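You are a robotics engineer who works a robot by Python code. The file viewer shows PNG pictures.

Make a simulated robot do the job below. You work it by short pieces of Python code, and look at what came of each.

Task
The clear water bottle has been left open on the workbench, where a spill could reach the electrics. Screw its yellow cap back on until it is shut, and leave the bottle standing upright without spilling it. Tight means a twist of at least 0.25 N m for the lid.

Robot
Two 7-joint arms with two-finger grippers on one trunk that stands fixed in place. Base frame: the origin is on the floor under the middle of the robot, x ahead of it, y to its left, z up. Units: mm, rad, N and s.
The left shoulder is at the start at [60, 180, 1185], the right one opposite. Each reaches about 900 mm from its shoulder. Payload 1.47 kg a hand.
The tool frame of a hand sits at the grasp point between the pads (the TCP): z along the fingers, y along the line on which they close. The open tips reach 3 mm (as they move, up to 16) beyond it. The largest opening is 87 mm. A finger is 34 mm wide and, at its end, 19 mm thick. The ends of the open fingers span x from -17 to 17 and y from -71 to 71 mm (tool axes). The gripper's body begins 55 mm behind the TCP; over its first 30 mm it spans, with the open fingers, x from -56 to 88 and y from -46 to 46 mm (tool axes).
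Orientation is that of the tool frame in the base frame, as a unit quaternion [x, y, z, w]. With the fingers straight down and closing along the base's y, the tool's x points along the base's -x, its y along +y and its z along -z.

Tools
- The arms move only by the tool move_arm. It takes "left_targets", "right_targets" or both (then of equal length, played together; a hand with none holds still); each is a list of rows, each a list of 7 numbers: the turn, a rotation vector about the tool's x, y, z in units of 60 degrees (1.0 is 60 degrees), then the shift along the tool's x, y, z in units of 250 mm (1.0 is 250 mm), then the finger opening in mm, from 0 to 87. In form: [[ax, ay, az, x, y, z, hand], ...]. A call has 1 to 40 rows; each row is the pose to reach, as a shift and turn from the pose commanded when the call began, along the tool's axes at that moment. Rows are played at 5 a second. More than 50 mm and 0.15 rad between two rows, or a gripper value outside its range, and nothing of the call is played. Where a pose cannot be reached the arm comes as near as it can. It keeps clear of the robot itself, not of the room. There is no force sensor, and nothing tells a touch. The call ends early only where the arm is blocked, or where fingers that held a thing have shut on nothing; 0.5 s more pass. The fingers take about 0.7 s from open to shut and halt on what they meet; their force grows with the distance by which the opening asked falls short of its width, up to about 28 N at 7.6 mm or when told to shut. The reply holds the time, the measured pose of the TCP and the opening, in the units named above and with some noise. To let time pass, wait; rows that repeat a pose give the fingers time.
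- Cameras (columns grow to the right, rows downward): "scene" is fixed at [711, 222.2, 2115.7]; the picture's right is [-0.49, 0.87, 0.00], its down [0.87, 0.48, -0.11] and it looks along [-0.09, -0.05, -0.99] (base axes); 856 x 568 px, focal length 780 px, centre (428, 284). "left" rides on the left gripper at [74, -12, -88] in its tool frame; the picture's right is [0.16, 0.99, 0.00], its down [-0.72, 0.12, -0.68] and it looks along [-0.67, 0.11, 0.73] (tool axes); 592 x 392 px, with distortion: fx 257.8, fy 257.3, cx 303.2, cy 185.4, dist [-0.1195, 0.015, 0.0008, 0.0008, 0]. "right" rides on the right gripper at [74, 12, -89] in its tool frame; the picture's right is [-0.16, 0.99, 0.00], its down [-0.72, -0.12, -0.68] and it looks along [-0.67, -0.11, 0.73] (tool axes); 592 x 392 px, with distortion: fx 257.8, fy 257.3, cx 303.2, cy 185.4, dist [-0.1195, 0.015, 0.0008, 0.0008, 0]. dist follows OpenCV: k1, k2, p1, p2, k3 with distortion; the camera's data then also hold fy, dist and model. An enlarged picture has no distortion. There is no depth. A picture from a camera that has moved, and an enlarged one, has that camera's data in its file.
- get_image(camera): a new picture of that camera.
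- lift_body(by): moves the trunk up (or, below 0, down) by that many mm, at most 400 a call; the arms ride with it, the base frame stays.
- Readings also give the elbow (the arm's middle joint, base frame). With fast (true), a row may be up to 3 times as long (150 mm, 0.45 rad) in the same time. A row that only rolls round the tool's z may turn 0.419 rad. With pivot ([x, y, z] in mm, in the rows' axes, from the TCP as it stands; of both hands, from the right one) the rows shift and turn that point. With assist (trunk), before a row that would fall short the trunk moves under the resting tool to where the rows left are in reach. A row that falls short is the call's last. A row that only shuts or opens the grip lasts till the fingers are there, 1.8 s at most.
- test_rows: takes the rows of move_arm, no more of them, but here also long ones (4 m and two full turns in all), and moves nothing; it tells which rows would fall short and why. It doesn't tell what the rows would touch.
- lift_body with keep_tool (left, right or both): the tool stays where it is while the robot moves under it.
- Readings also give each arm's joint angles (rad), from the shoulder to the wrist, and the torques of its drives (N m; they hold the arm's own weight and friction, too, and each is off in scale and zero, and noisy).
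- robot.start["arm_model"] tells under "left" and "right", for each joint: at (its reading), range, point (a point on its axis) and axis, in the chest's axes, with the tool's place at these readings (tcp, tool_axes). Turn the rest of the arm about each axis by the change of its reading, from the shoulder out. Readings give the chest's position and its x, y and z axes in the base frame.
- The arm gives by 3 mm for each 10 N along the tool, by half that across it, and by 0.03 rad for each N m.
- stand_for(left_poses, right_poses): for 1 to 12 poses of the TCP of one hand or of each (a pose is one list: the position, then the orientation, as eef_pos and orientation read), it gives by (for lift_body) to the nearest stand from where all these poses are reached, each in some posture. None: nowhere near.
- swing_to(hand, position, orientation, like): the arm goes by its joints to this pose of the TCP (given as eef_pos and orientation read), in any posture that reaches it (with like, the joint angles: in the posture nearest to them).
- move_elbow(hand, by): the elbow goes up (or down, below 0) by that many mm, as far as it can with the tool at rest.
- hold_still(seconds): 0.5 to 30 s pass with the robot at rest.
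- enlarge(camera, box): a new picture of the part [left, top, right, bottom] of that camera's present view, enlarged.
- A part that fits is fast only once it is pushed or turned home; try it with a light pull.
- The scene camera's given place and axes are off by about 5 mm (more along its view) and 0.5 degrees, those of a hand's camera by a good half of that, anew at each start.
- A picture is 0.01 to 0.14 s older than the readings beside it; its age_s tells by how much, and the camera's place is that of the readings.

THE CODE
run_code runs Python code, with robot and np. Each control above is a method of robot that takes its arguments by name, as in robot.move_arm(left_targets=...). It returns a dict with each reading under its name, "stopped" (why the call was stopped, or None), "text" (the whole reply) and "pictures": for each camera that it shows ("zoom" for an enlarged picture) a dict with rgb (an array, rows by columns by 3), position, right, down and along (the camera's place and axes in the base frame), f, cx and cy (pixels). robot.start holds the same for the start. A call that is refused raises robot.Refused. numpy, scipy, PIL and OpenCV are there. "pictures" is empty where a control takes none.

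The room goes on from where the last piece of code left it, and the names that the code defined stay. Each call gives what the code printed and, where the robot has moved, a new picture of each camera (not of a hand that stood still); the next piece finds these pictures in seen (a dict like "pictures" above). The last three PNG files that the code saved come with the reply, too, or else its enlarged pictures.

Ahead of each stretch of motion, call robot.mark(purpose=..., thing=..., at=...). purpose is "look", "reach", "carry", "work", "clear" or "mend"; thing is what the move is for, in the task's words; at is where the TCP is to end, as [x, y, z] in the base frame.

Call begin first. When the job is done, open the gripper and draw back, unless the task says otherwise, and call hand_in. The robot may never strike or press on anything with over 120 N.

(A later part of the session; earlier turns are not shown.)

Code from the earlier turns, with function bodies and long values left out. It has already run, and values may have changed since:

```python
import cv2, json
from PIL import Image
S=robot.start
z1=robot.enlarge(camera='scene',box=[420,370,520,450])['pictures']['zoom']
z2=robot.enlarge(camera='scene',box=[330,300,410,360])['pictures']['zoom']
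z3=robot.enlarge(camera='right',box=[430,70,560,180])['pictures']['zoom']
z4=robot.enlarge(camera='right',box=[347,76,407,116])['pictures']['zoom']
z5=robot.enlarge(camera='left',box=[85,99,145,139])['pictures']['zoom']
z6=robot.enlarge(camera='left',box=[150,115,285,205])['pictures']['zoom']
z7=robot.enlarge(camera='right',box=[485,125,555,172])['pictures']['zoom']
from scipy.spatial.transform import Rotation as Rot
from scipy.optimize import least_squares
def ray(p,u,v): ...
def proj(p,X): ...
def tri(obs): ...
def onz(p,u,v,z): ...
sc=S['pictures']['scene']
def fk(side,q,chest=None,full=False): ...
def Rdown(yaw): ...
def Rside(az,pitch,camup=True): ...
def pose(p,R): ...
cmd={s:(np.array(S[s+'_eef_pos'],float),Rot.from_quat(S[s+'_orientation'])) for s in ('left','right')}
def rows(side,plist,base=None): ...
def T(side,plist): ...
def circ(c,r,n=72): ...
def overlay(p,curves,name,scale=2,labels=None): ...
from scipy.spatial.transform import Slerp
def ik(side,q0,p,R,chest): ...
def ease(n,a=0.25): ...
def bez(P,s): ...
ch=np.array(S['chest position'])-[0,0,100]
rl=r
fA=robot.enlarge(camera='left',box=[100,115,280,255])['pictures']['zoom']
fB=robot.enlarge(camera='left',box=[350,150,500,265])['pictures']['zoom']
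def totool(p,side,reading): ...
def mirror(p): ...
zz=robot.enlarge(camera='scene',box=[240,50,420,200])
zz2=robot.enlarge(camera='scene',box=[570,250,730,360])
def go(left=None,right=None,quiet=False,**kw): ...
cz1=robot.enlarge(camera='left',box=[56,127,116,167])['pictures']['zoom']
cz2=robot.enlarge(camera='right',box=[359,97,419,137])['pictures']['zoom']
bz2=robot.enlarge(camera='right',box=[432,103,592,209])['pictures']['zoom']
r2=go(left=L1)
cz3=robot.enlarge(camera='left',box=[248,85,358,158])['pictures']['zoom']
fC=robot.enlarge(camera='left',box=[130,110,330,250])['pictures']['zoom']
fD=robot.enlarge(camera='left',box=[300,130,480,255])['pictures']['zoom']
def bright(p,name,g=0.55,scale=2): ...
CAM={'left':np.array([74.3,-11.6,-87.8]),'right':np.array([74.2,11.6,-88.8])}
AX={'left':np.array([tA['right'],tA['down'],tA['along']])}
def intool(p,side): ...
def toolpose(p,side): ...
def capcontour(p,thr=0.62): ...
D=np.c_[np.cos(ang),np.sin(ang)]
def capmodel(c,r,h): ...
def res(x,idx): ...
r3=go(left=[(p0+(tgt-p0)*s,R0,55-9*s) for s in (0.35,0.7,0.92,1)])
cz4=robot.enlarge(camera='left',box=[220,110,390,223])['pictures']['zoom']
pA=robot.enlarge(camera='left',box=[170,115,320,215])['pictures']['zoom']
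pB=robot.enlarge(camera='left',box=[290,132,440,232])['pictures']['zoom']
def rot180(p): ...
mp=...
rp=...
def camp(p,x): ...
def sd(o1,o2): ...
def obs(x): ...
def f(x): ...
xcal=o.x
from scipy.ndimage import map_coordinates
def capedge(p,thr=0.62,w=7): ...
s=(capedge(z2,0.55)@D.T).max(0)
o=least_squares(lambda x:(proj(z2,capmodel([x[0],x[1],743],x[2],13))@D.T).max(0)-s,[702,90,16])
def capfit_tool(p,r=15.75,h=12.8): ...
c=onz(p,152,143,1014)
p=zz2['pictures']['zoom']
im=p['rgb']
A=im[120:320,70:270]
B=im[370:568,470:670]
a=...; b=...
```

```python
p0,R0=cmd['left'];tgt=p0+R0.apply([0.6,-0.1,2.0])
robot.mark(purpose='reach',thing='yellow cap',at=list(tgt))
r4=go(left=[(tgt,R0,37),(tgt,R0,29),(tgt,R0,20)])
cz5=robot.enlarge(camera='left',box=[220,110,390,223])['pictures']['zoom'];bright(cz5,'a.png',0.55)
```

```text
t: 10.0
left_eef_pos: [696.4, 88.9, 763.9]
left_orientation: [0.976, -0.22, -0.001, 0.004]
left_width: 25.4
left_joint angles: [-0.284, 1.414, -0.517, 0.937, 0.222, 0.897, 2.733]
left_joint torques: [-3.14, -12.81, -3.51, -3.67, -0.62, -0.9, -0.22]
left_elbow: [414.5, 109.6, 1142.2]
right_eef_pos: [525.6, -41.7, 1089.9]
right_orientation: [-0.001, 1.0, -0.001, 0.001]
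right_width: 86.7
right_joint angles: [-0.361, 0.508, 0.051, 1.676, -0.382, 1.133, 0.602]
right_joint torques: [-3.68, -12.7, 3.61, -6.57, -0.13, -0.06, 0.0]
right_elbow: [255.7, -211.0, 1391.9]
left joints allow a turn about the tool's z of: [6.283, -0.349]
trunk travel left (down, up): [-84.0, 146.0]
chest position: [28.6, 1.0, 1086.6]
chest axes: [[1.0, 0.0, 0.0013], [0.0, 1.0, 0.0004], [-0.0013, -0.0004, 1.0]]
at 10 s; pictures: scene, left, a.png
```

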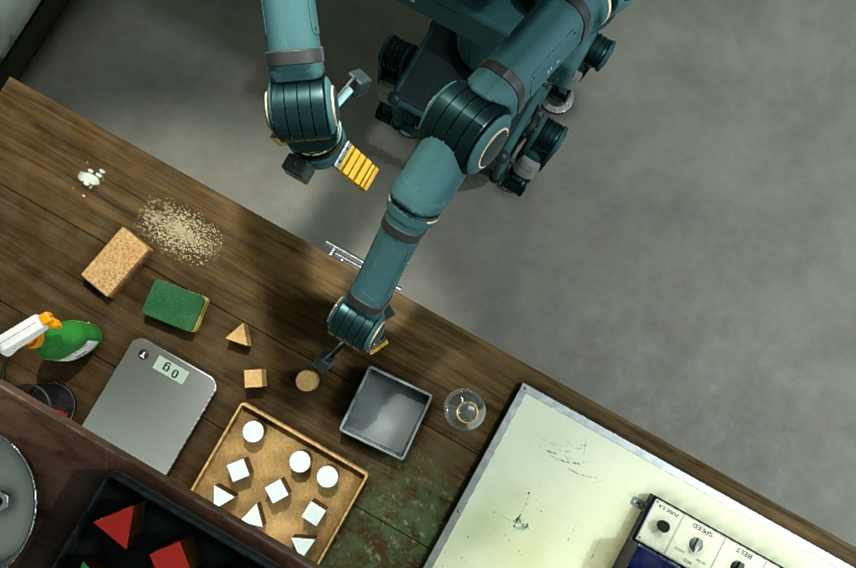

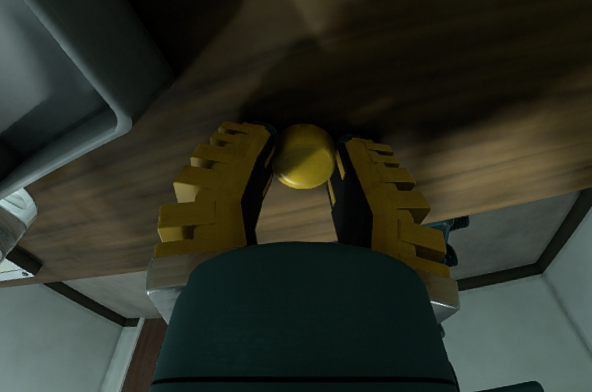

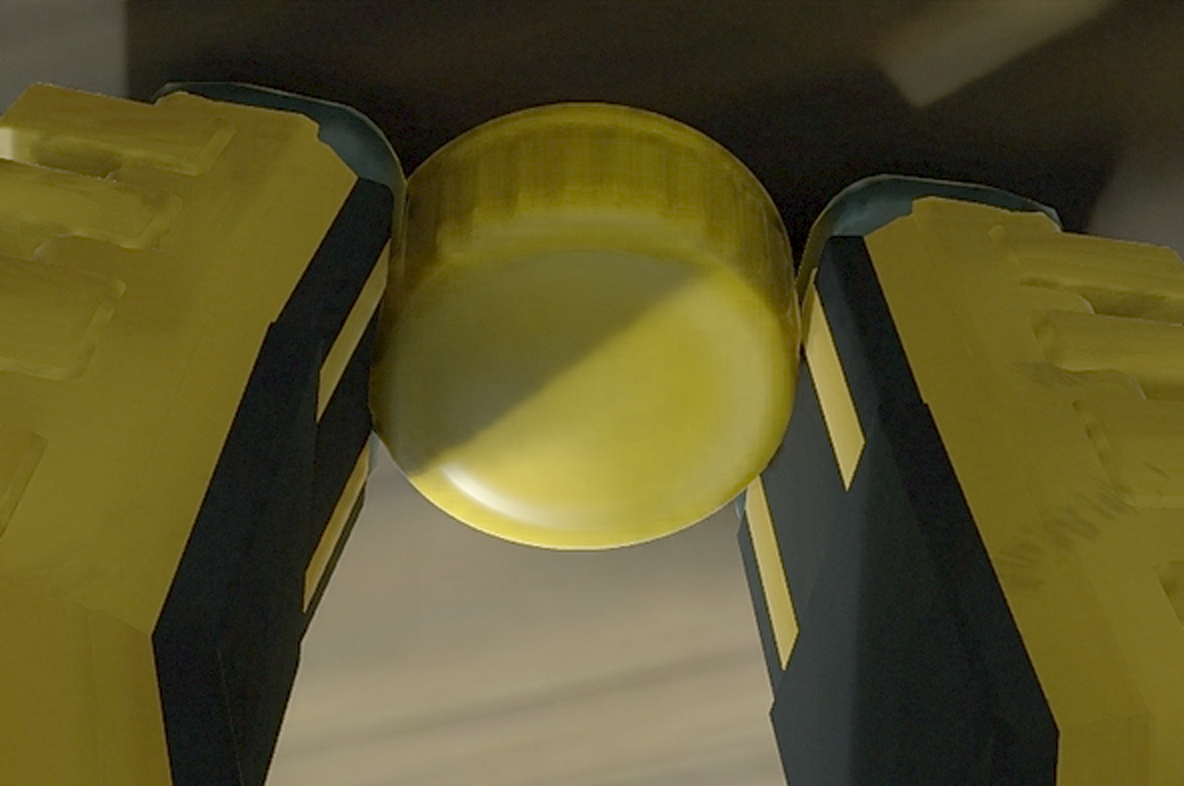

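```python
az=0.62;RR=Rside(az,0.1,False);zt=RR.apply([0,0,1]);G=np.array([738,302,850.])
p0,R0=cmd['left'];N=24
sL=np.r_[ease(16),np.ones(N-16)]
sR=np.r_[np.zeros(3),ease(N-3)]
H=np.array([712,290,998.])
Lp=[(bez([p0,p0+[0,0,150],[690,170,1010],H],s),Rdown(2.7+0.35*s),20) for s in sL]
sl=Slerp([0,1],Rot.concatenate([cmd['right'][1],RR]))
Rp=[(bez([cmd['right'][0],[530,-20,930],G-zt*260,G-zt*90],s),sl(min(1,s*1.1)),87) for s in sR]
print(robot.test_rows(left_targets=rows('left',Lp),right_targets=rows('right',Rp))['text'])
print(T('right',Rp+[(G+zt*5,RR,87)]))
def steps(pl,side):
    P=[cmd[side][0]]+[p for p,_,_ in pl];R=[cmd[side][1]]+[r for _,r,_ in pl]
    return max(np.linalg.norm(np.array(a)-b) for a,b in zip(P[1:],P[:-1])),max((a*b.inv()).magnitude() for a,b in zip(R[1:],R[:-1]))
print(steps(Lp,'left'),steps(Rp,'right'))
ql=r4['left_joint angles'];qr=r4['right_joint angles']
def skel(side,q):
    P,R,pts=fk(side,q,ch,True);k=[pts[3],pts[5],P]
    return np.vstack([np.linspace(a,b,15) for a,b in zip(k[:-1],k[1:])])
for i,(a,b) in enumerate(zip(Lp,Rp)):
    ql=ik('left',ql,a[0],a[1],ch);qr=ik('right',qr,b[0],b[1],ch)
    A,B=skel('left',ql),skel('right',qr)
    if i%2:print(i,a[0].round(),b[0].round(),np.linalg.norm(A[:,None]-B[None],axis=2).min().round(),qr.round(2))
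```

```text
every row is in reach
every row is in reach
(np.float64(30.579693757589276), 0.0274294670846396) (np.float64(27.107101581639505), 0.10333755397496826)
1 [699.  91. 782.] [ 527.  -42. 1089.] 143.0 [-0.36  0.51  0.05  1.67 -0.38  1.13  0.6 ]
3 [698.  99. 837.] [ 527.  -41. 1084.] 147.0 [-0.36  0.51  0.05  1.7  -0.39  1.1   0.6 ]
5 [697. 117. 893.] [ 527.  -35. 1058.] 158.0 [-0.36  0.5   0.04  1.8  -0.45  0.92  0.63]
7 [697. 145. 939.] [ 529.  -18. 1016.] 176.0 [-0.4   0.52 -0.01  1.94 -0.59  0.6   0.73]
9 [699. 182. 973.] [532.  10. 975.] 208.0 [-0.61  0.6  -0.25  2.06 -0.87  0.22  1.01]
11 [703. 227. 993.] [538.  45. 942.] 189.0 [-1.12  0.95 -0.86  2.12 -0.87 -0.35  1.27]
13 [709. 271. 999.] [549.  86. 915.] 180.0 [-1.25  1.24 -0.97  2.11 -0.51 -0.66  1.13]
15 [712. 290. 998.] [566. 129. 893.] 189.0 [-1.29  1.46 -0.98  2.02 -0.23 -0.84  1.05]
17 [712. 290. 998.] [590. 173. 878.] 207.0 [-1.29  1.64 -0.98  1.87  0.02 -0.94  0.97]
19 [712. 290. 998.] [623. 214. 866.] 176.0 [-1.24  1.8  -1.02  1.64  0.23 -1.    0.87]
21 [712. 290. 998.] [651. 240. 861.] 158.0 [-1.18  1.85 -1.04  1.46  0.28 -0.93  0.82]
23 [712. 290. 998.] [665. 250. 859.] 152.0 [-1.14  1.86 -1.05  1.38  0.28 -0.88  0.8 ]
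at 10 s; pictures: scene
```

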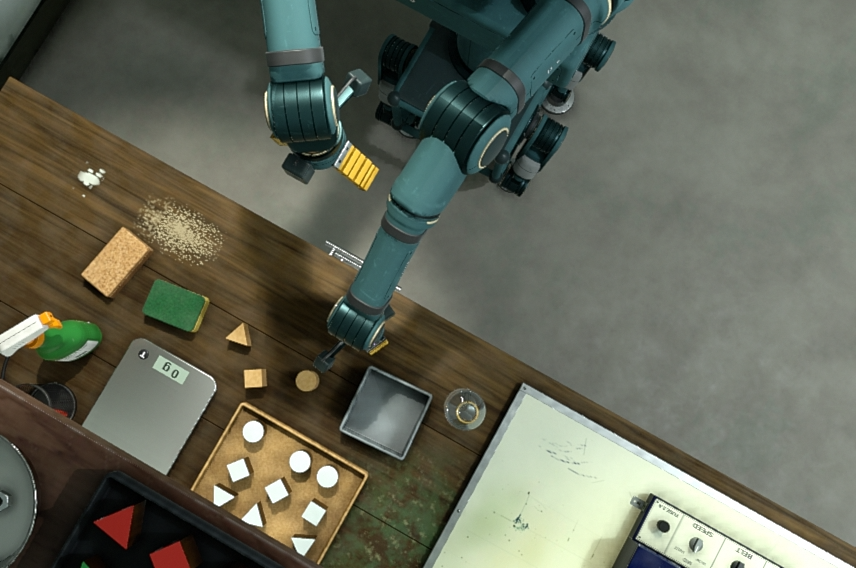

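```python
robot.mark(purpose='carry',thing='yellow cap',at=list(H))
r5=go(left=Lp,right=Rp)
p=zz['pictures']['zoom'];print([onz(p,u,v,1190).round() for u,v in((540,72),(586,115),(497,88),(563,170))])
```

```text
t: 16.4
left_eef_pos: [712.1, 287.8, 999.0]
left_orientation: [0.999, -0.046, -0.001, -0.001]
left_width: 24.9
left_joint angles: [-0.003, 0.965, -0.255, 0.855, -0.145, 1.288, 2.948]
left_joint torques: [-7.15, -16.24, 1.36, -6.46, 0.29, -0.11, -0.1]
left_elbow: [379.5, 247.0, 1250.6]
right_eef_pos: [663.8, 248.9, 859.7]
right_orientation: [-0.226, 0.707, 0.206, 0.638]
right_width: 86.7
right_joint angles: [-0.915, 1.602, -0.644, 1.386, 0.127, -0.965, 0.358]
right_joint torques: [-4.49, -20.3, -7.24, -5.31, 0.28, -1.15, -0.1]
right_elbow: [297.6, 90.0, 1138.5]
left joints allow a turn about the tool's z of: [6.283, -0.175]
right joints allow a turn about the tool's z of: [4.712, -1.745]
trunk travel left (down, up): [-84.0, 146.0]
chest position: [29.1, 0.2, 1086.2]
chest axes: [[1.0, 0.0, -0.0001], [0.0, 1.0, 0.0], [0.0001, 0.0, 1.0]]
[array([ 431.,  -30., 1190.]), array([ 436.,  -10., 1190.]), array([ 443.,  -39., 1190.]), array([ 456.,   -7., 1190.])]
at 16 s; pictures: scene, right, left
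```

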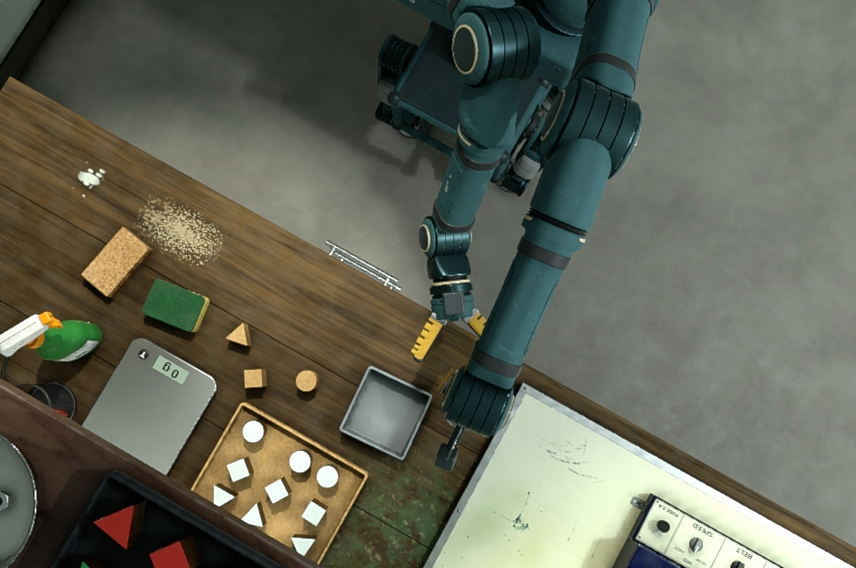

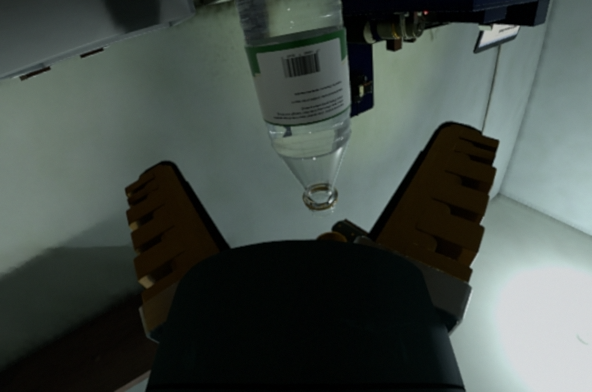

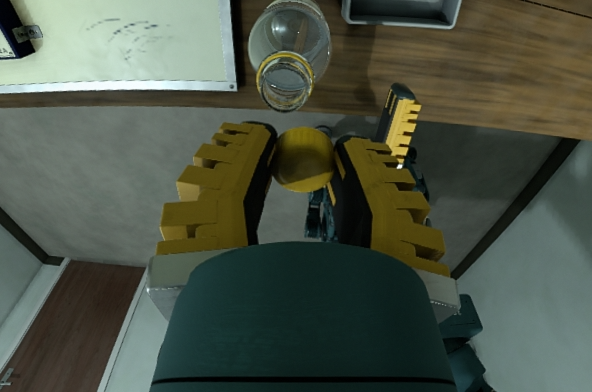

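```python
l5,rr5=seen['left'],seen['right']
cz6=robot.enlarge(camera='left',box=[220,110,390,223])['pictures']['zoom'];bright(cz6,'a.png',0.55)
nz1=robot.enlarge(camera='left',box=[200,0,380,120])['pictures']['zoom'];bright(nz1,'b.png',0.7)
nz2=robot.enlarge(camera='right',box=[270,170,390,250])['pictures']['zoom'];bright(nz2,'c.png',0.55)
bz3=robot.enlarge(camera='right',box=[140,0,470,220])['pictures']['zoom']
```

```text
at 16 s; pictures: a.png, b.png, c.png
```

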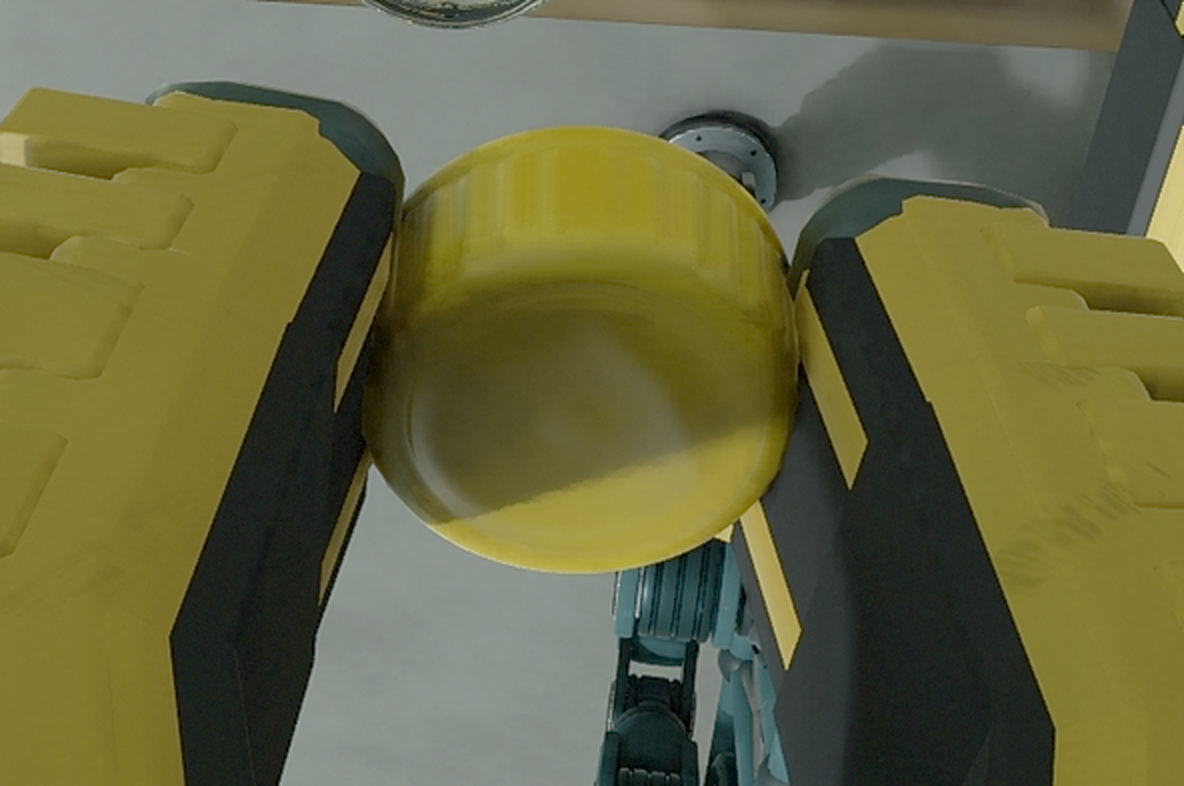

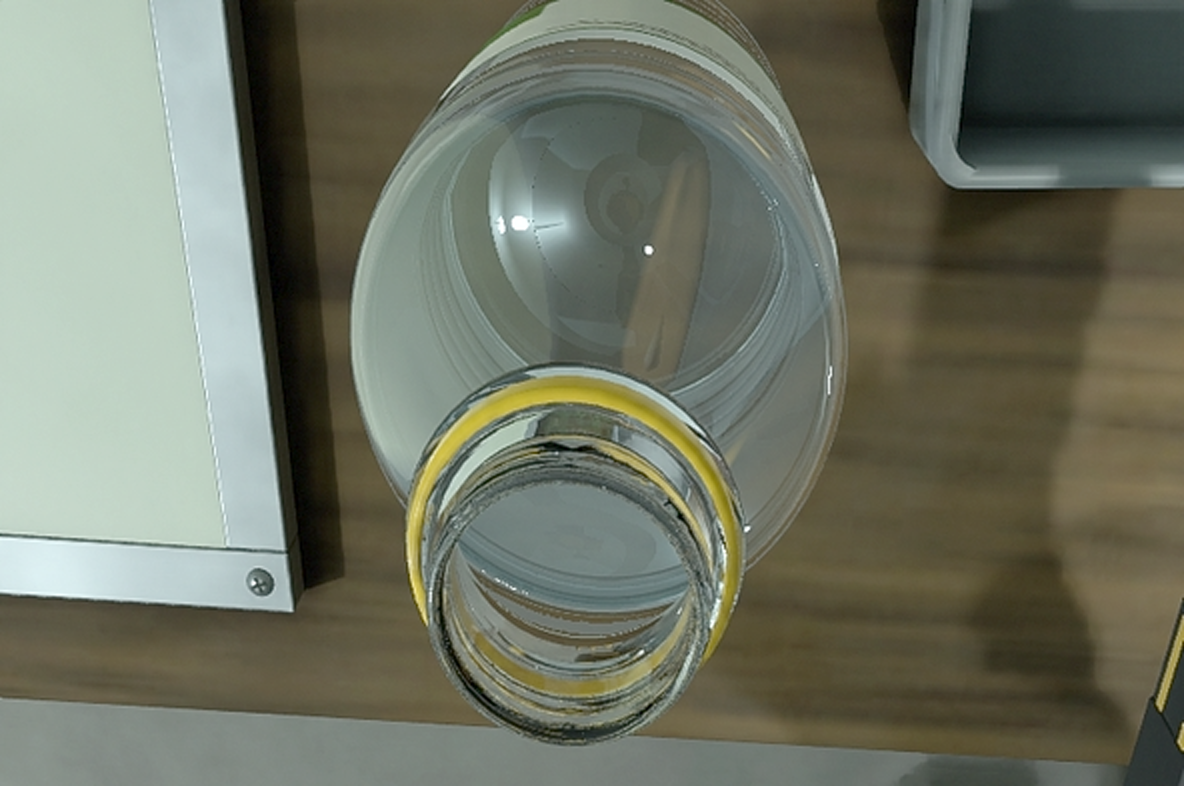

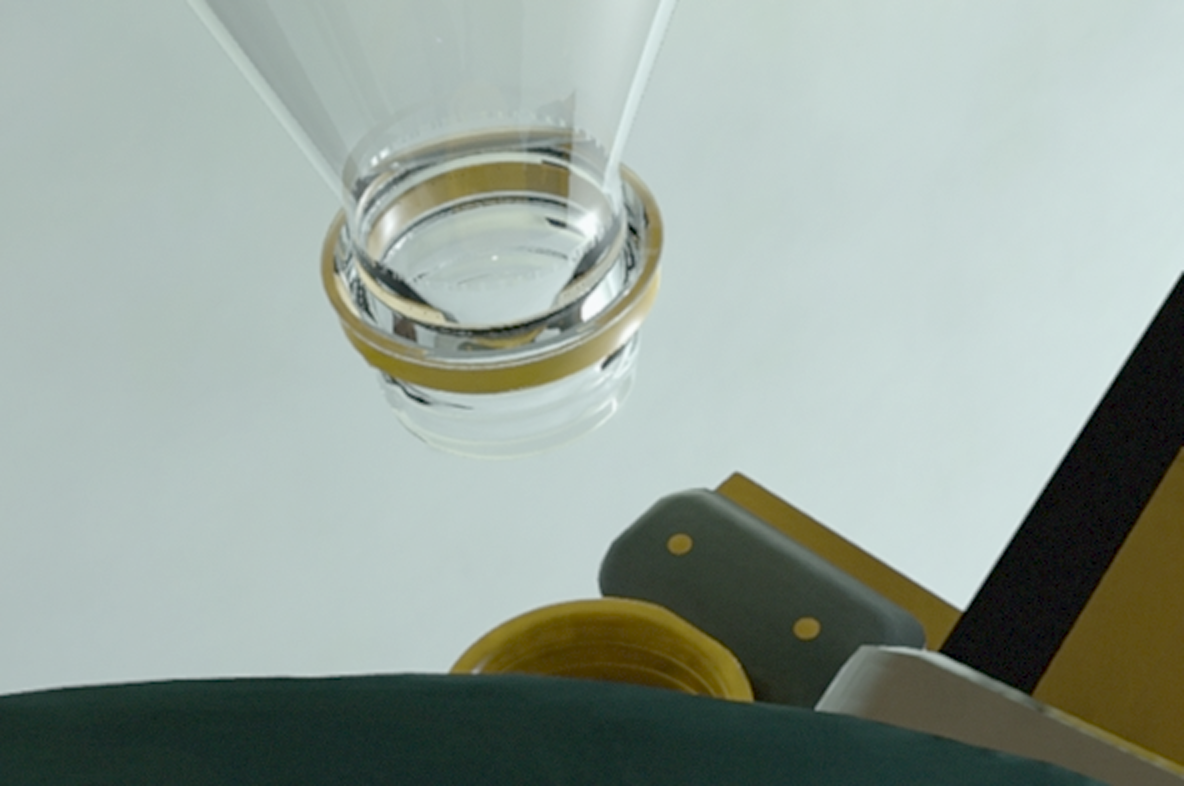

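```python
def refine(p,pts,m,w=5,chan=None):
    im=cv2.GaussianBlur((p['rgb']/255.).astype(np.float32)**0.55,(0,0),0.7)
    out=[];st=[]
    for q in pts:
        n=(q-m)/np.linalg.norm(q-m);t=np.array([-n[1],n[0]]);s=np.arange(-w,w,0.2)
        g=0
        for c in range(3):
            v=sum(map_coordinates(im[...,c],[q[1]+s*n[1]+k*t[1]-0.5,q[0]+s*n[0]+k*t[0]-0.5],order=1) for k in(-1.5,0,1.5))
            g=g+np.convolve(np.gradient(v),np.ones(5),'same')**2
        k=np.argmax(g);out.append(q+s[k]*n);st.append(g[k]**.5)
    return np.array(out),np.array(st)
def hullpts(uv,m,angs):
    h=cv2.convexHull(uv.astype(np.float32),returnPoints=False)[:,0];h=uv[h]
    h2=np.vstack([np.linspace(a,b,8,endpoint=False) for a,b in zip(h,np.roll(h,-1,0))])
    a=np.arctan2(*(h2-m).T[::-1]);return np.interp(angs,a,np.linalg.norm(h2-m,axis=1),period=2*np.pi)
def capM(x,r=15.75,h=12.9):
    M=np.vstack([circ([0,0,0],r,181),circ([0,0,-h+1.5],r-0.3,181),circ([0,0,-h],r-1.8,181)])
    return Rot.from_rotvec([x[3],x[4],0]).apply(M)+x[:3]
def capfit2(p,x0,skip=(),tilt=True,draw=None):
    tp=camp(p,xcal);x=np.array(x0,float)
    for w in(6,3):
        uv=proj(tp,capM(x));m=(uv.max(0)+uv.min(0))/2
        A=np.radians(np.arange(-180,180,3.));A=np.array([a for a in A if not any(lo<=np.degrees(a)<=hi for lo,hi in skip)])
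        pts=m+hullpts(uv,m,A)[:,None]*np.c_[np.cos(A),np.sin(A)]
        e,st=refine(p,pts,m,w);rr=np.linalg.norm(e-m,axis=1)
        o=least_squares(lambda y:np.r_[hullpts(proj(tp,capM(y)),m,A)-rr,y[3:]*(3 if tilt else 1e4)],x,loss='soft_l1',f_scale=0.5,diff_step=None,x_scale=[1,1,1,.02,.02]);x=o.x
    if draw:
        q=dict(tp);q['rgb']=(255*(p['rgb']/255.)**0.55).astype(np.uint8)
        for a in e:q['rgb'][int(a[1]),int(a[0])]=(255,255,255)
        M=capM(x);overlay(q,[M[:181],M[181:362]],draw)
    return x.round(3),np.median(np.abs(o.fun)).round(2)
for tl in(False,True):
    print('cz4',capfit2(cz4,[-0.5,0,19.5,0,0],tilt=tl))
    print('cz5',capfit2(cz5,[-0.5,0,19.5,0,0],skip=[(-180,-140),(150,180),(-25,15)],tilt=tl))
    print('cz6',capfit2(cz6,[-0.5,0,16.5,0,0],skip=[(-180,-140),(150,180),(-25,15)],tilt=tl,draw='a.png'))
# neck
def circfit(obsl,x0):
    def f(x):
        out=[]
        for p,pts in obsl:
            for u,v in pts:
                X=onz(p,u,v,x[2]);out.append(np.hypot(X[0]-x[0],X[1]-x[1])-x[3])
        return out
    o=least_squares(f,x0);return o.x.round(2),np.std(o.fun).round(2)
mL=np.array([(426,607),(440,665),(480,716),(530,740),(580,744),(640,723),(690,672),(709,610)])/2
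mR=np.array([(390,405),(410,434),(450,452),(500,458),(560,448),(610,422),(632,390)])/2
print('mouth',circfit([(nz1,mL),(nz2,mR)],[738,302,955,13]))
print('mouth L+R0',circfit([(nz1,mL),(z7,[(387,218),(378,246),(345,271),(300,286),(270,279),(256,258)])],[738,302,955,13]))
print('screw',tri([(nz1,259/2,582/2),(z6,477,17),(fA,943/2,190/2)]))
c,_=circfit([(nz1,mL),(nz2,mR)],[738,302,955,13])
q=dict(bz3);q['rgb']=(255*(bz3['rgb']/255.)**0.55).astype(np.uint8)
zs=[805,830,853,870];overlay(q,[circ([c[0],c[1],z],31.5) for z in zs],'b.png',labels=zs)
overlay(nz1,[circ(c[:3],c[3]),circ([c[0],c[1],870],31.5),circ([c[0],c[1],750],3),circ([c[0],c[1],c[2]-14],15.75)],'c.png')
print(toolpose(nz1,'left')[0],toolpose(nz2,'right')[0])
```

```text
cz4 (array([ 0.067, -0.189, 18.59 ,  0.   , -0.   ]), np.float64(0.39))
cz5 (array([-0.703,  0.117, 19.348,  0.   , -0.   ]), np.float64(0.32))
cz6 (array([-1.666,  0.095, 17.685,  0.   , -0.   ]), np.float64(0.6))
cz4 (array([-2.4300e-01, -1.9500e-01,  1.8891e+01,  7.0000e-03, -2.3000e-02]), np.float64(0.38))
cz5 (array([-1.6400e+00,  2.5800e-01,  2.0351e+01, -9.0000e-03, -5.4000e-02]), np.float64(0.34))
cz6 (array([-2.6540e+00,  2.8000e-01,  1.8766e+01, -1.6000e-02, -5.1000e-02]), np.float64(0.41))
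mouth (array([737.03, 300.27, 966.12,  12.15]), np.float64(0.39))
mouth L+R0 (array([734.58, 300.37, 957.11,  13.76]), np.float64(0.9))
screw (array([652.46083259, 378.63429753, 758.55014879]), [np.float64(0.32911955866636045), np.float64(0.3981447687083974), np.float64(0.08317539489934966)])
[710.55452237 289.49869436 996.99901053] [663.49032674 247.62439178 861.20390495]
at 16 s; pictures: a.png, b.png, c.png
```

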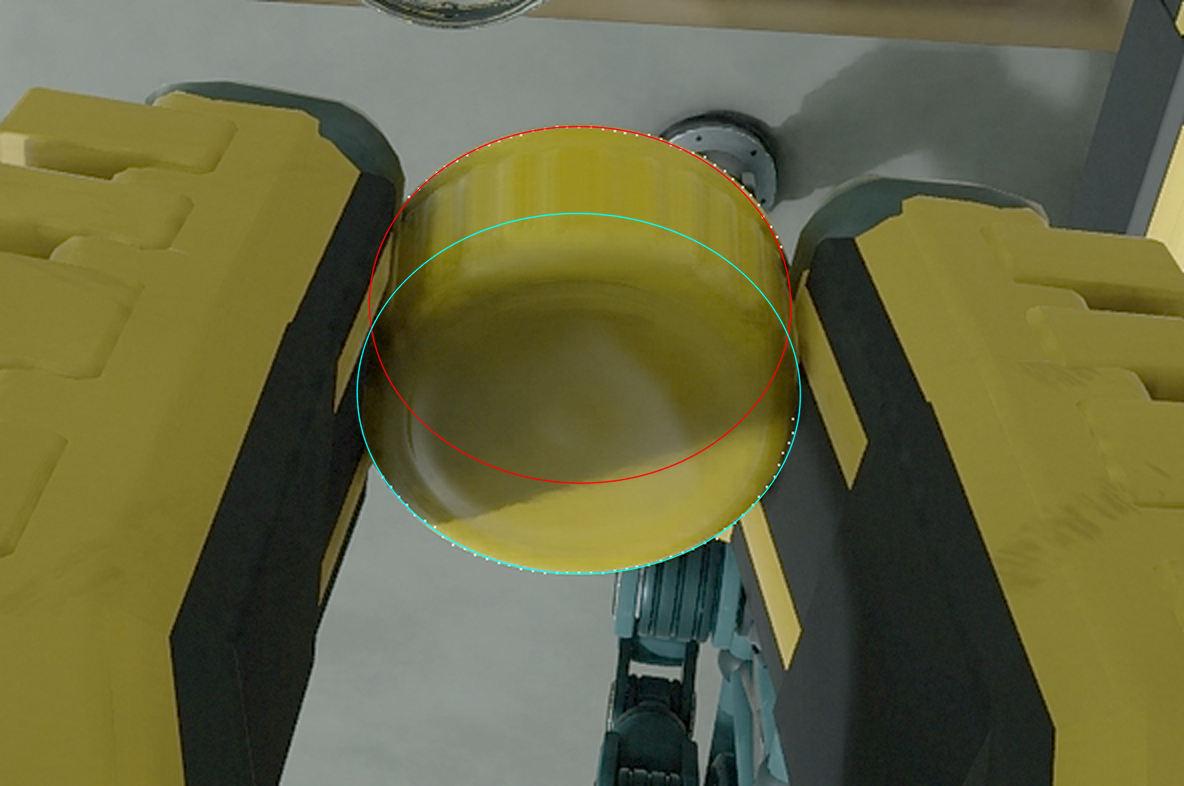

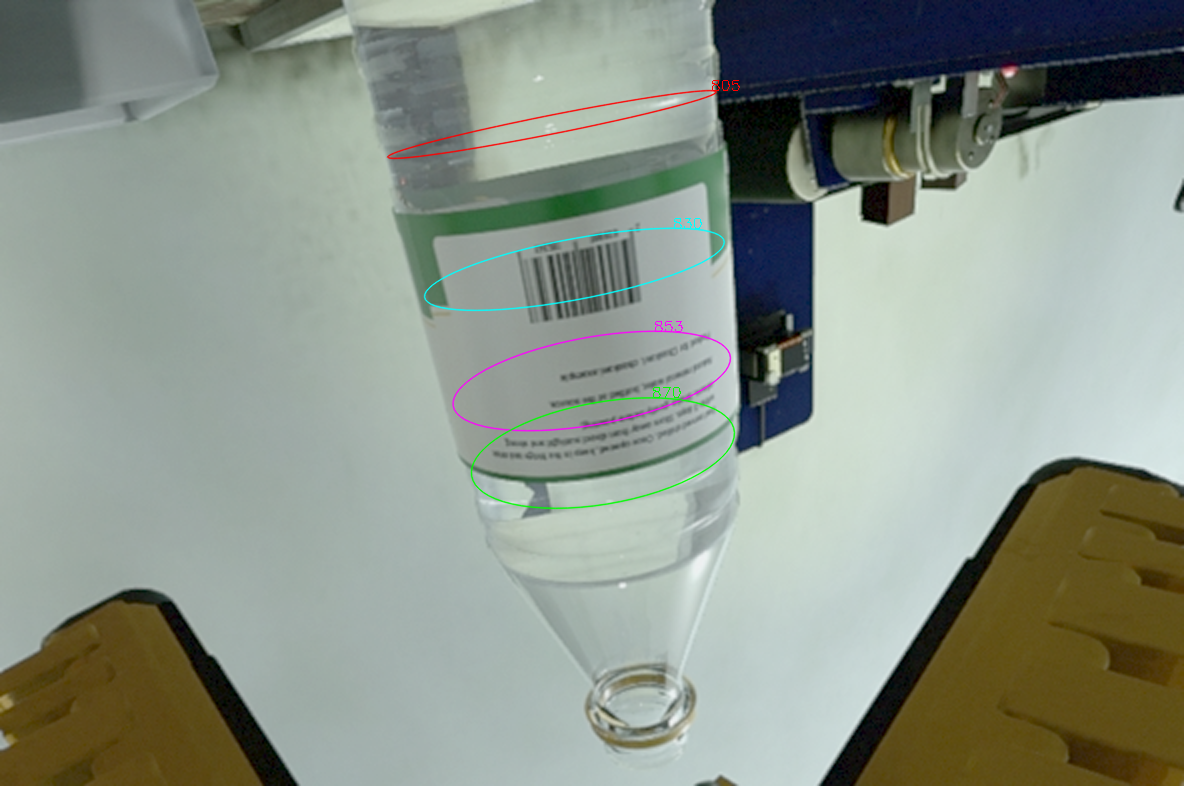

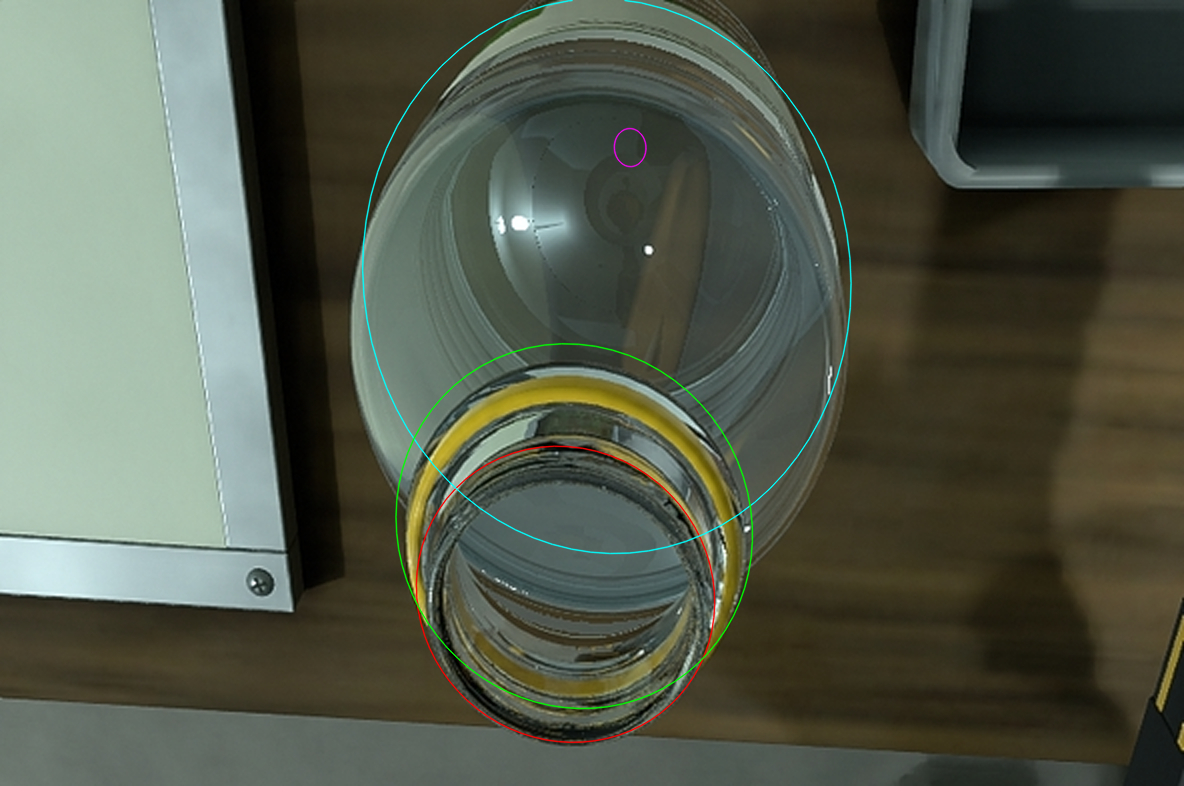

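```python
def yellowpts(p,box,thr):
    im=cv2.GaussianBlur(p['rgb'].astype(np.float32),(0,0),0.6);R,G,B=im[...,0],im[...,1],im[...,2]
    m=((R-B)/(R+6)>thr)&(G>0.6*R)&(G<1.05*R)
    m=cv2.morphologyEx(m.astype(np.uint8),cv2.MORPH_OPEN,np.ones((2,2),np.uint8)) if False else m
    v,u=np.nonzero(m);k=((u-box[0])/box[2])**2+((v-box[1])/box[3])**2<1
    return np.c_[u[k],v[k]]+0.5
ringobs=[(z1,'scene',0,(411,300,82,82),0.45,(-180,175)),(nz1,'left',5,(287,275,87,92),0.45,(-190,20)),(nz2,'right',5,(246,130,95,75),0.3,(-10,185)),(z7,'right',0,(290,210,95,80),0.35,(115,355)),(bz2,'right',1,(436,306,60,45),0.35,(115,355))]
tiles=[];RO=[]
for p,c,k,box,thr,(a0,a1) in ringobs:
    P=yellowpts(p,box,thr);A=np.radians(np.linspace(a0,a1,16));DD=np.c_[np.cos(A),np.sin(A)];RO.append((p,c,k,DD,(P@DD.T).max(0)+0.3))
    im=(255*(p['rgb']/255.)**0.6).astype(np.uint8);im[P[:,1].astype(int),P[:,0].astype(int),1]//=2
    tiles.append(im[box[1]-100:box[1]+85,box[0]-100:box[0]+100])
Image.fromarray(cv2.resize(np.hstack(tiles),None,fx=1.8,fy=1.8)).save('a.png')
CO=[(p,c,k,D[::3],(capedge(p,t)@D[::3].T).max(0)) for p,c,k,t in[(z2,'scene',0,.55),(z4,'right',0,.62),(z5,'left',0,.62),(cz1,'left',1,.62),(cz2,'right',1,.62),(cz3,'left',2,.62),(cz4,'left',3,.62)]]
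PO={'s1':[(z1,'scene',0,819,128),(z6,'left',0,477,17),(fA,'left',1,471.5,95),(nz1,'left',5,129.5,291)],
's2':[(z6,'left',0,463,379),(fA,'left',1,468,326),(bz2,'right',1,233,273),(sc,'scene',0,459.5,510.5)],
'b1':[(bz3,'right',5,265,161),(z3,'right',0,208,159),(bz2,'right',1,240,143),(z6,'left',0,213,183)],
'b2':[(bz3,'right',5,320.5,151),(z3,'right',0,244,140),(bz2,'right',1,279,124),(z6,'left',0,247,173)]}
rd={0:S,1:rl,2:r2,3:r3,5:r5}
keys=sorted({(c,k) for _,c,k,*_ in RO+CO+sum(PO.values(),[]) if c!='scene'})
ci={'scene':0,'left':1,'right':2}
def corr(p,c,x,k=None,reading=None):
    q=dict(p);m=x[ci[c]*6:ci[c]*6+6];A=np.array([p['right'],p['down'],p['along']])
    if c=='scene': q['position']=p['position']+m[:3];A=Rot.from_rotvec(m[3:]/1000).apply(A)
    else:
        P,R=toolpose(p,c)
        if k is not None:
            j=18+3*keys.index((c,k));P=(P+np.array(rd[k][c+'_eef_pos']))/2+x[j:j+3]
        elif reading is not None: P=(P+np.array(reading[c+'_eef_pos']))/2
        q['position']=P+R.apply(CAM[c]+m[:3]);A=(R*Rot.from_rotvec(m[3:]/1000)).apply(AX[c])
    q['right'],q['down'],q['along']=A;return q
n0=18+3*len(keys)
x0=np.r_[np.zeros(n0),699,91,746,15.75,13, 734,301,940,16,4,np.concatenate([tri([(p,u,v) for p,c,k,u,v in L])[0] for L in PO.values()])]
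def F(x):
    out=[x[0:3]/[5,5,8],x[3:6]/7,x[6:9]/2.5,x[9:12]/4,x[12:15]/2.5,x[15:18]/4,x[18:n0]/0.8]
    y=x[n0:]
    for p,c,k,DD,s in CO: out.append(((proj(corr(p,c,x,k),capmodel(y[:3],y[3],y[4]))@DD.T).max(0)-s)/1.2)
    M=np.vstack([circ(y[5:8],y[8]),circ(y[5:8]+[0,0,y[9]],y[8])])
    for p,c,k,DD,s in RO: out.append(((proj(corr(p,c,x,k),M)@DD.T).max(0)-s)/1.5)
    for i,L in enumerate(PO.values()):
        for p,c,k,u,v in L: out.append((proj(corr(p,c,x,k),y[10+3*i:13+3*i])[0]-[u,v])/1.3)
    return np.concatenate(out)
o=least_squares(F,x0,loss='soft_l1',max_nfev=25);XB=o.x;sdv=np.sqrt(np.diag(np.linalg.inv(o.jac.T@o.jac)))
np.set_printoptions(suppress=True,precision=2,linewidth=150)
print(XB[:18].reshape(3,6),sdv[:18].reshape(3,6),XB[18:n0].reshape(-1,3),XB[n0:],sdv[n0:],o.fun.std(),o.fun[-32:],sep='\n')
print('mouth',circfit([(corr(nz1,'left',XB,5),mL),(corr(nz2,'right',XB,5),mR)],[738,302,955,13]))
```

```text
[[-4.52  3.66 -1.24 -6.69  0.03  2.18]
 [ 1.09 -0.39 -3.04 -2.04 -3.06  2.44]
 [ 0.92  0.99 -0.54 -2.78 -1.35  0.57]]
[[3.48 3.28 3.75 2.37 2.55 3.1 ]
 [1.03 1.02 1.7  2.13 2.88 2.86]
 [1.18 1.2  1.51 2.31 2.47 2.44]]
[[ 0.24  0.27 -0.03]
 [-0.21 -0.32  0.81]
 [ 0.04  0.67 -0.5 ]
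 [ 0.07 -0.61  0.67]
 [ 0.03 -0.08 -0.5 ]
 [-0.28 -0.06 -0.48]
 [ 0.45 -0.13  0.53]
 [-0.21  0.21 -0.22]]
[699.72  91.19 748.61  15.62  12.5  733.29 299.94 946.2   15.89   3.   653.33 378.04 762.   886.85 378.12 763.98 711.78 276.77 829.8  701.96 293.46
 830.34]
[0.73 0.9  1.75 0.06 0.2  0.76 0.73 1.46 0.08 0.51 0.66 0.58 1.88 1.73 1.02 2.08 1.08 0.88 1.38 0.84 0.69 1.3 ]
0.5956250915389874
[-0.11  0.19  0.02 -0.12  0.37  0.1   0.25  0.33  0.2  -0.33 -0.01  0.27 -0.06  0.33 -0.14 -0.36  0.56 -0.89 -0.13 -0.22  0.23 -0.39 -2.73  2.62
 -0.72  0.07 -0.64 -0.38  1.19 -0.42  0.23  0.23]
mouth (array([734.02, 300.16, 962.07,  12.24]), np.float64(0.38))
at 16 s; pictures: a.png
```

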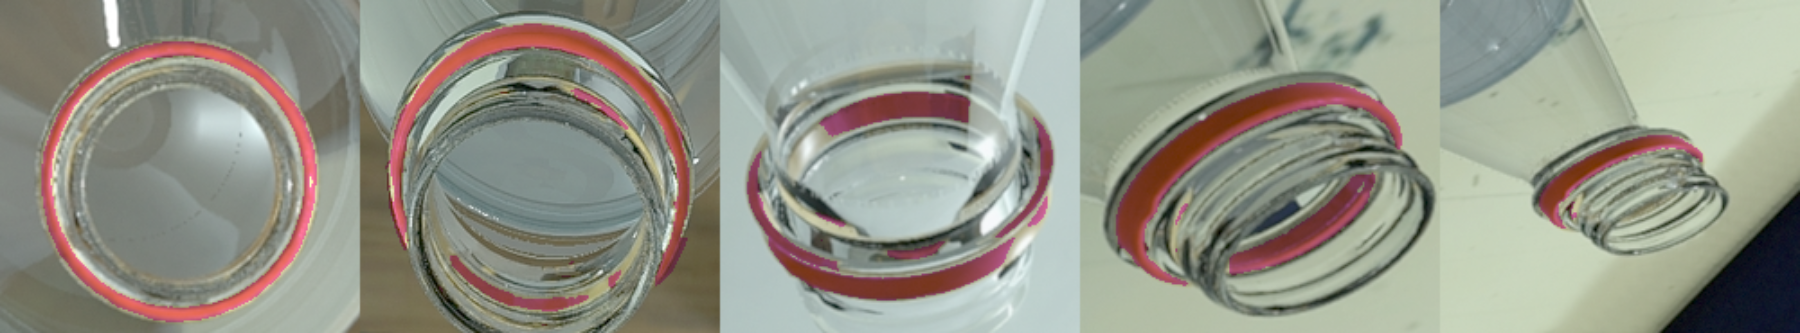

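```python
def camp(p,x=None,c='left'):
    q=dict(p);m=XB[ci[c]*6:ci[c]*6+6];q['position']=CAM[c]+m[:3];q['right'],q['down'],q['along']=Rot.from_rotvec(m[3:]/1000).apply(AX[c]);return q
capM.__defaults__=(15.66,12.6)
SK=[(-180,-140),(150,180),(-25,15)]
for tl in(False,True):
    print('cz4',capfit2(cz4,[1,0,15,0,0],tilt=tl),capfit2(cz4,[1,0,15,0,0],tilt=tl,skip=SK))
    print('cz5',capfit2(cz5,[1,0,15,0,0],skip=SK,tilt=tl))
    print('cz6',capfit2(cz6,[0,0,13.5,0,0],skip=SK,tilt=tl))
# right camera's view of the cap rim and fingertip dots, in the left tool frame
P,R=toolpose(nz1,'left');j=18+3*keys.index(('left',5));P=(P+np.array(r5['left_eef_pos']))/2+XB[j:j+3]
q=corr(nz2,'right',XB,5);q['position']=R.inv().apply(q['position']-P)
for k in('right','down','along'):q[k]=R.inv().apply(q[k])
print('dots',onz(q,680/2,544/2,14),onz(q,807/2,629/2,14))
for z in(12,13,14,15):
    X=np.array([onz(q,u/2,v/2,z) for u,v in[(450,672),(480,640),(530,611),(600,598),(660,606),(715,640),(745,675),(753,700)]])
    o=least_squares(lambda x:np.hypot(X[:,0]-x[0],X[:,1]-x[1])-15.66,[0,0]);print(z,o.x,o.fun)
print(P,cmd['left'][0])
B=np.array([733.3,300.0]);G=np.r_[B,854]+4*np.array([np.cos(az),np.sin(az),0])+[1.1,0.9,0]
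p0=cmd['right'][0];ss=ease(7)
Rp=[(p0+(G-p0)*s,RR,w) for s,w in zip(ss,[87,87,87,87,84,80,75])]+[(G,RR,w) for w in(70,66,62,56)]
pl=cmd['left'][0];H2=np.array([733.5,300.5,985.])
Lp=[(pl+(H2-pl)*np.array([s,s,s*s]),Rdown(3.05),20) for s in ease(11)]
print(robot.test_rows(left_targets=rows('left',Lp),right_targets=rows('right',Rp))['text'])
print(T('left',Lp+[([733.5,300.5,968],Rdown(3.05-a),20) for a in np.arange(0,5.9,0.4)]))
```

```text
cz4 (array([ 1.59, -0.33, 14.37,  0.  , -0.  ]), np.float64(0.22)) (array([ 1.68, -0.37, 14.21, -0.  , -0.  ]), np.float64(0.39))
cz5 (array([ 0.93, -0.05, 14.96,  0.  , -0.  ]), np.float64(0.38))
cz6 (array([-0.01, -0.08, 13.29,  0.  , -0.  ]), np.float64(0.61))
cz4 (array([ 1.15, -0.3 , 14.78,  0.  , -0.04]), np.float64(0.4)) (array([ 0.71, -0.2 , 15.25, -0.01, -0.06]), np.float64(0.26))
cz5 (array([-0.12,  0.13, 16.09, -0.01, -0.06]), np.float64(0.27))
cz6 (array([-1.09,  0.1 , 14.46, -0.01, -0.06]), np.float64(0.38))
dots [  7.68 -21.56  14.  ] [ -9.41 -21.53  14.  ]
12 [-0.47 -0.4 ] [ 0.04 -0.06 -0.01  0.02  0.14 -0.21  0.07  0.02]
13 [-1.19  0.2 ] [-0.02 -0.09 -0.    0.04  0.16 -0.21  0.04 -0.03]
14 [-1.9   0.81] [-0.07 -0.11  0.    0.07  0.19 -0.21  0.01 -0.08]
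15 [-2.62  1.41] [-0.13 -0.13  0.01  0.1   0.21 -0.2  -0.02 -0.12]
[711.35 288.57 997.49] [712. 290. 998.]
every row is in reach
left hand would fall short: row 20, 21, 22, 23, 24, 25, 26 (row 20: the arm would meet the other arm; short by 0.0 mm and 2.88 rad; another posture of the arm reaches the last pose; with assist the robot looks for a place from which the rows are in reach)
at 16 s; pictures: scene
```

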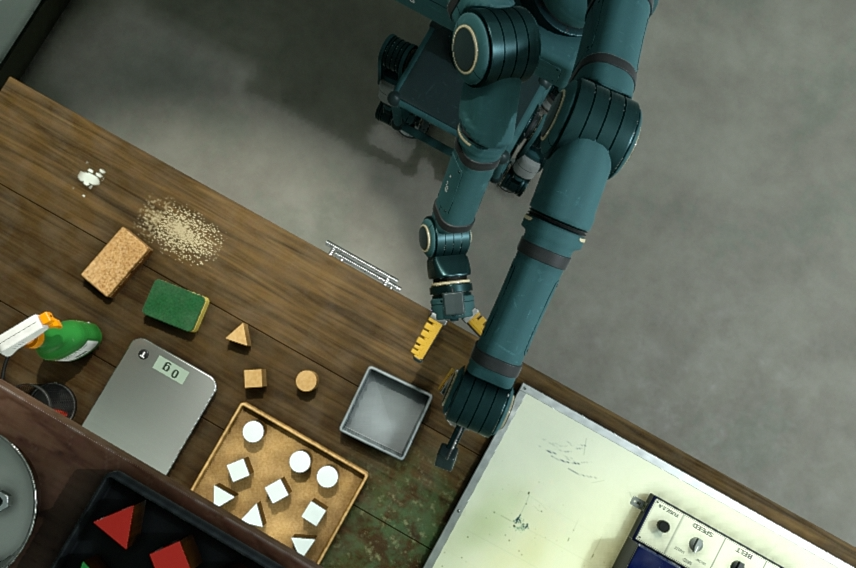

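```python
def rows(side,plist,base=None):
    p0,R0=cmd[side] if base is None else base
    out=[];prev=np.zeros(3)
    for p,R,w in plist:
        rv=(R0.inv()*R).as_rotvec();n=np.linalg.norm(rv)
        if n>1e-6:
            alt=rv*(1-2*np.pi/n)
            if np.linalg.norm(alt-prev)<np.linalg.norm(rv-prev):rv=alt
        prev=rv;d=R0.inv().apply(np.array(p,float)-p0)/250
        out.append([*map(float,rv/(np.pi/3)),*map(float,d),float(w)])
    return out
tw=[([733.5,300.5,966],Rdown(3.05-a),20) for a in np.arange(0,5.9,0.39)]
print(robot.test_rows(left_targets=rows('left',Lp+tw),right_targets=rows('right',Rp+[Rp[-1]]*len(tw)))['text'])
```

```text
every row is in reach
at 16 s; pictures: scene
```

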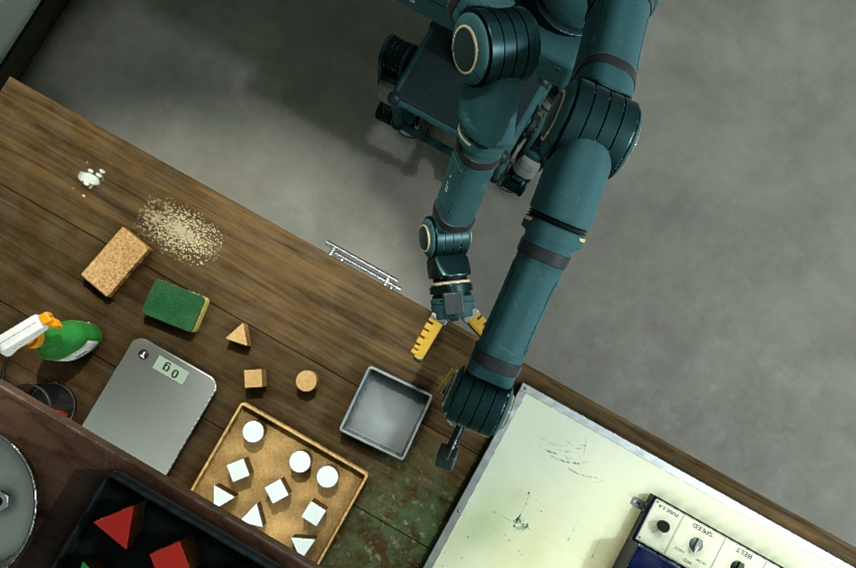

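```python
robot.mark(purpose='reach',thing='clear water bottle',at=list(G))
r6=go(left=Lp,right=Rp)
nz3=robot.enlarge(camera='left',box=[190,50,415,200])['pictures']['zoom'];bright(nz3,'a.png',0.6)
```

```text
t: 19.0
left_eef_pos: [733.9, 300.0, 984.9]
left_orientation: [0.999, -0.046, -0.001, -0.001]
left_width: 24.9
left_joint angles: [0.047, 1.098, -0.248, 0.613, -0.127, 1.388, 2.913]
left_joint torques: [-7.72, -17.88, 1.0, -6.22, 0.28, -0.11, -0.07]
left_elbow: [402.4, 249.4, 1201.3]
right_eef_pos: [736.4, 304.9, 854.5]
right_orientation: [-0.224, 0.706, 0.205, 0.64]
right_width: 62.2
right_joint angles: [-0.749, 1.782, -0.648, 0.792, 0.155, -0.621, 0.283]
right_joint torques: [-4.24, -21.25, -4.45, -7.16, -0.07, -1.06, -0.01]
right_elbow: [329.7, 65.2, 1060.3]
left joints allow a turn about the tool's z of: [6.109, -0.175]
right joints allow a turn about the tool's z of: [4.363, -3.84]
trunk travel left (down, up): [-84.0, 146.0]
chest position: [29.0, 0.2, 1086.2]
chest axes: [[1.0, 0.0, 0.0], [0.0, 1.0, 0.0], [0.0, 0.0, 1.0]]
at 19 s; pictures: scene, right, left, a.png
```

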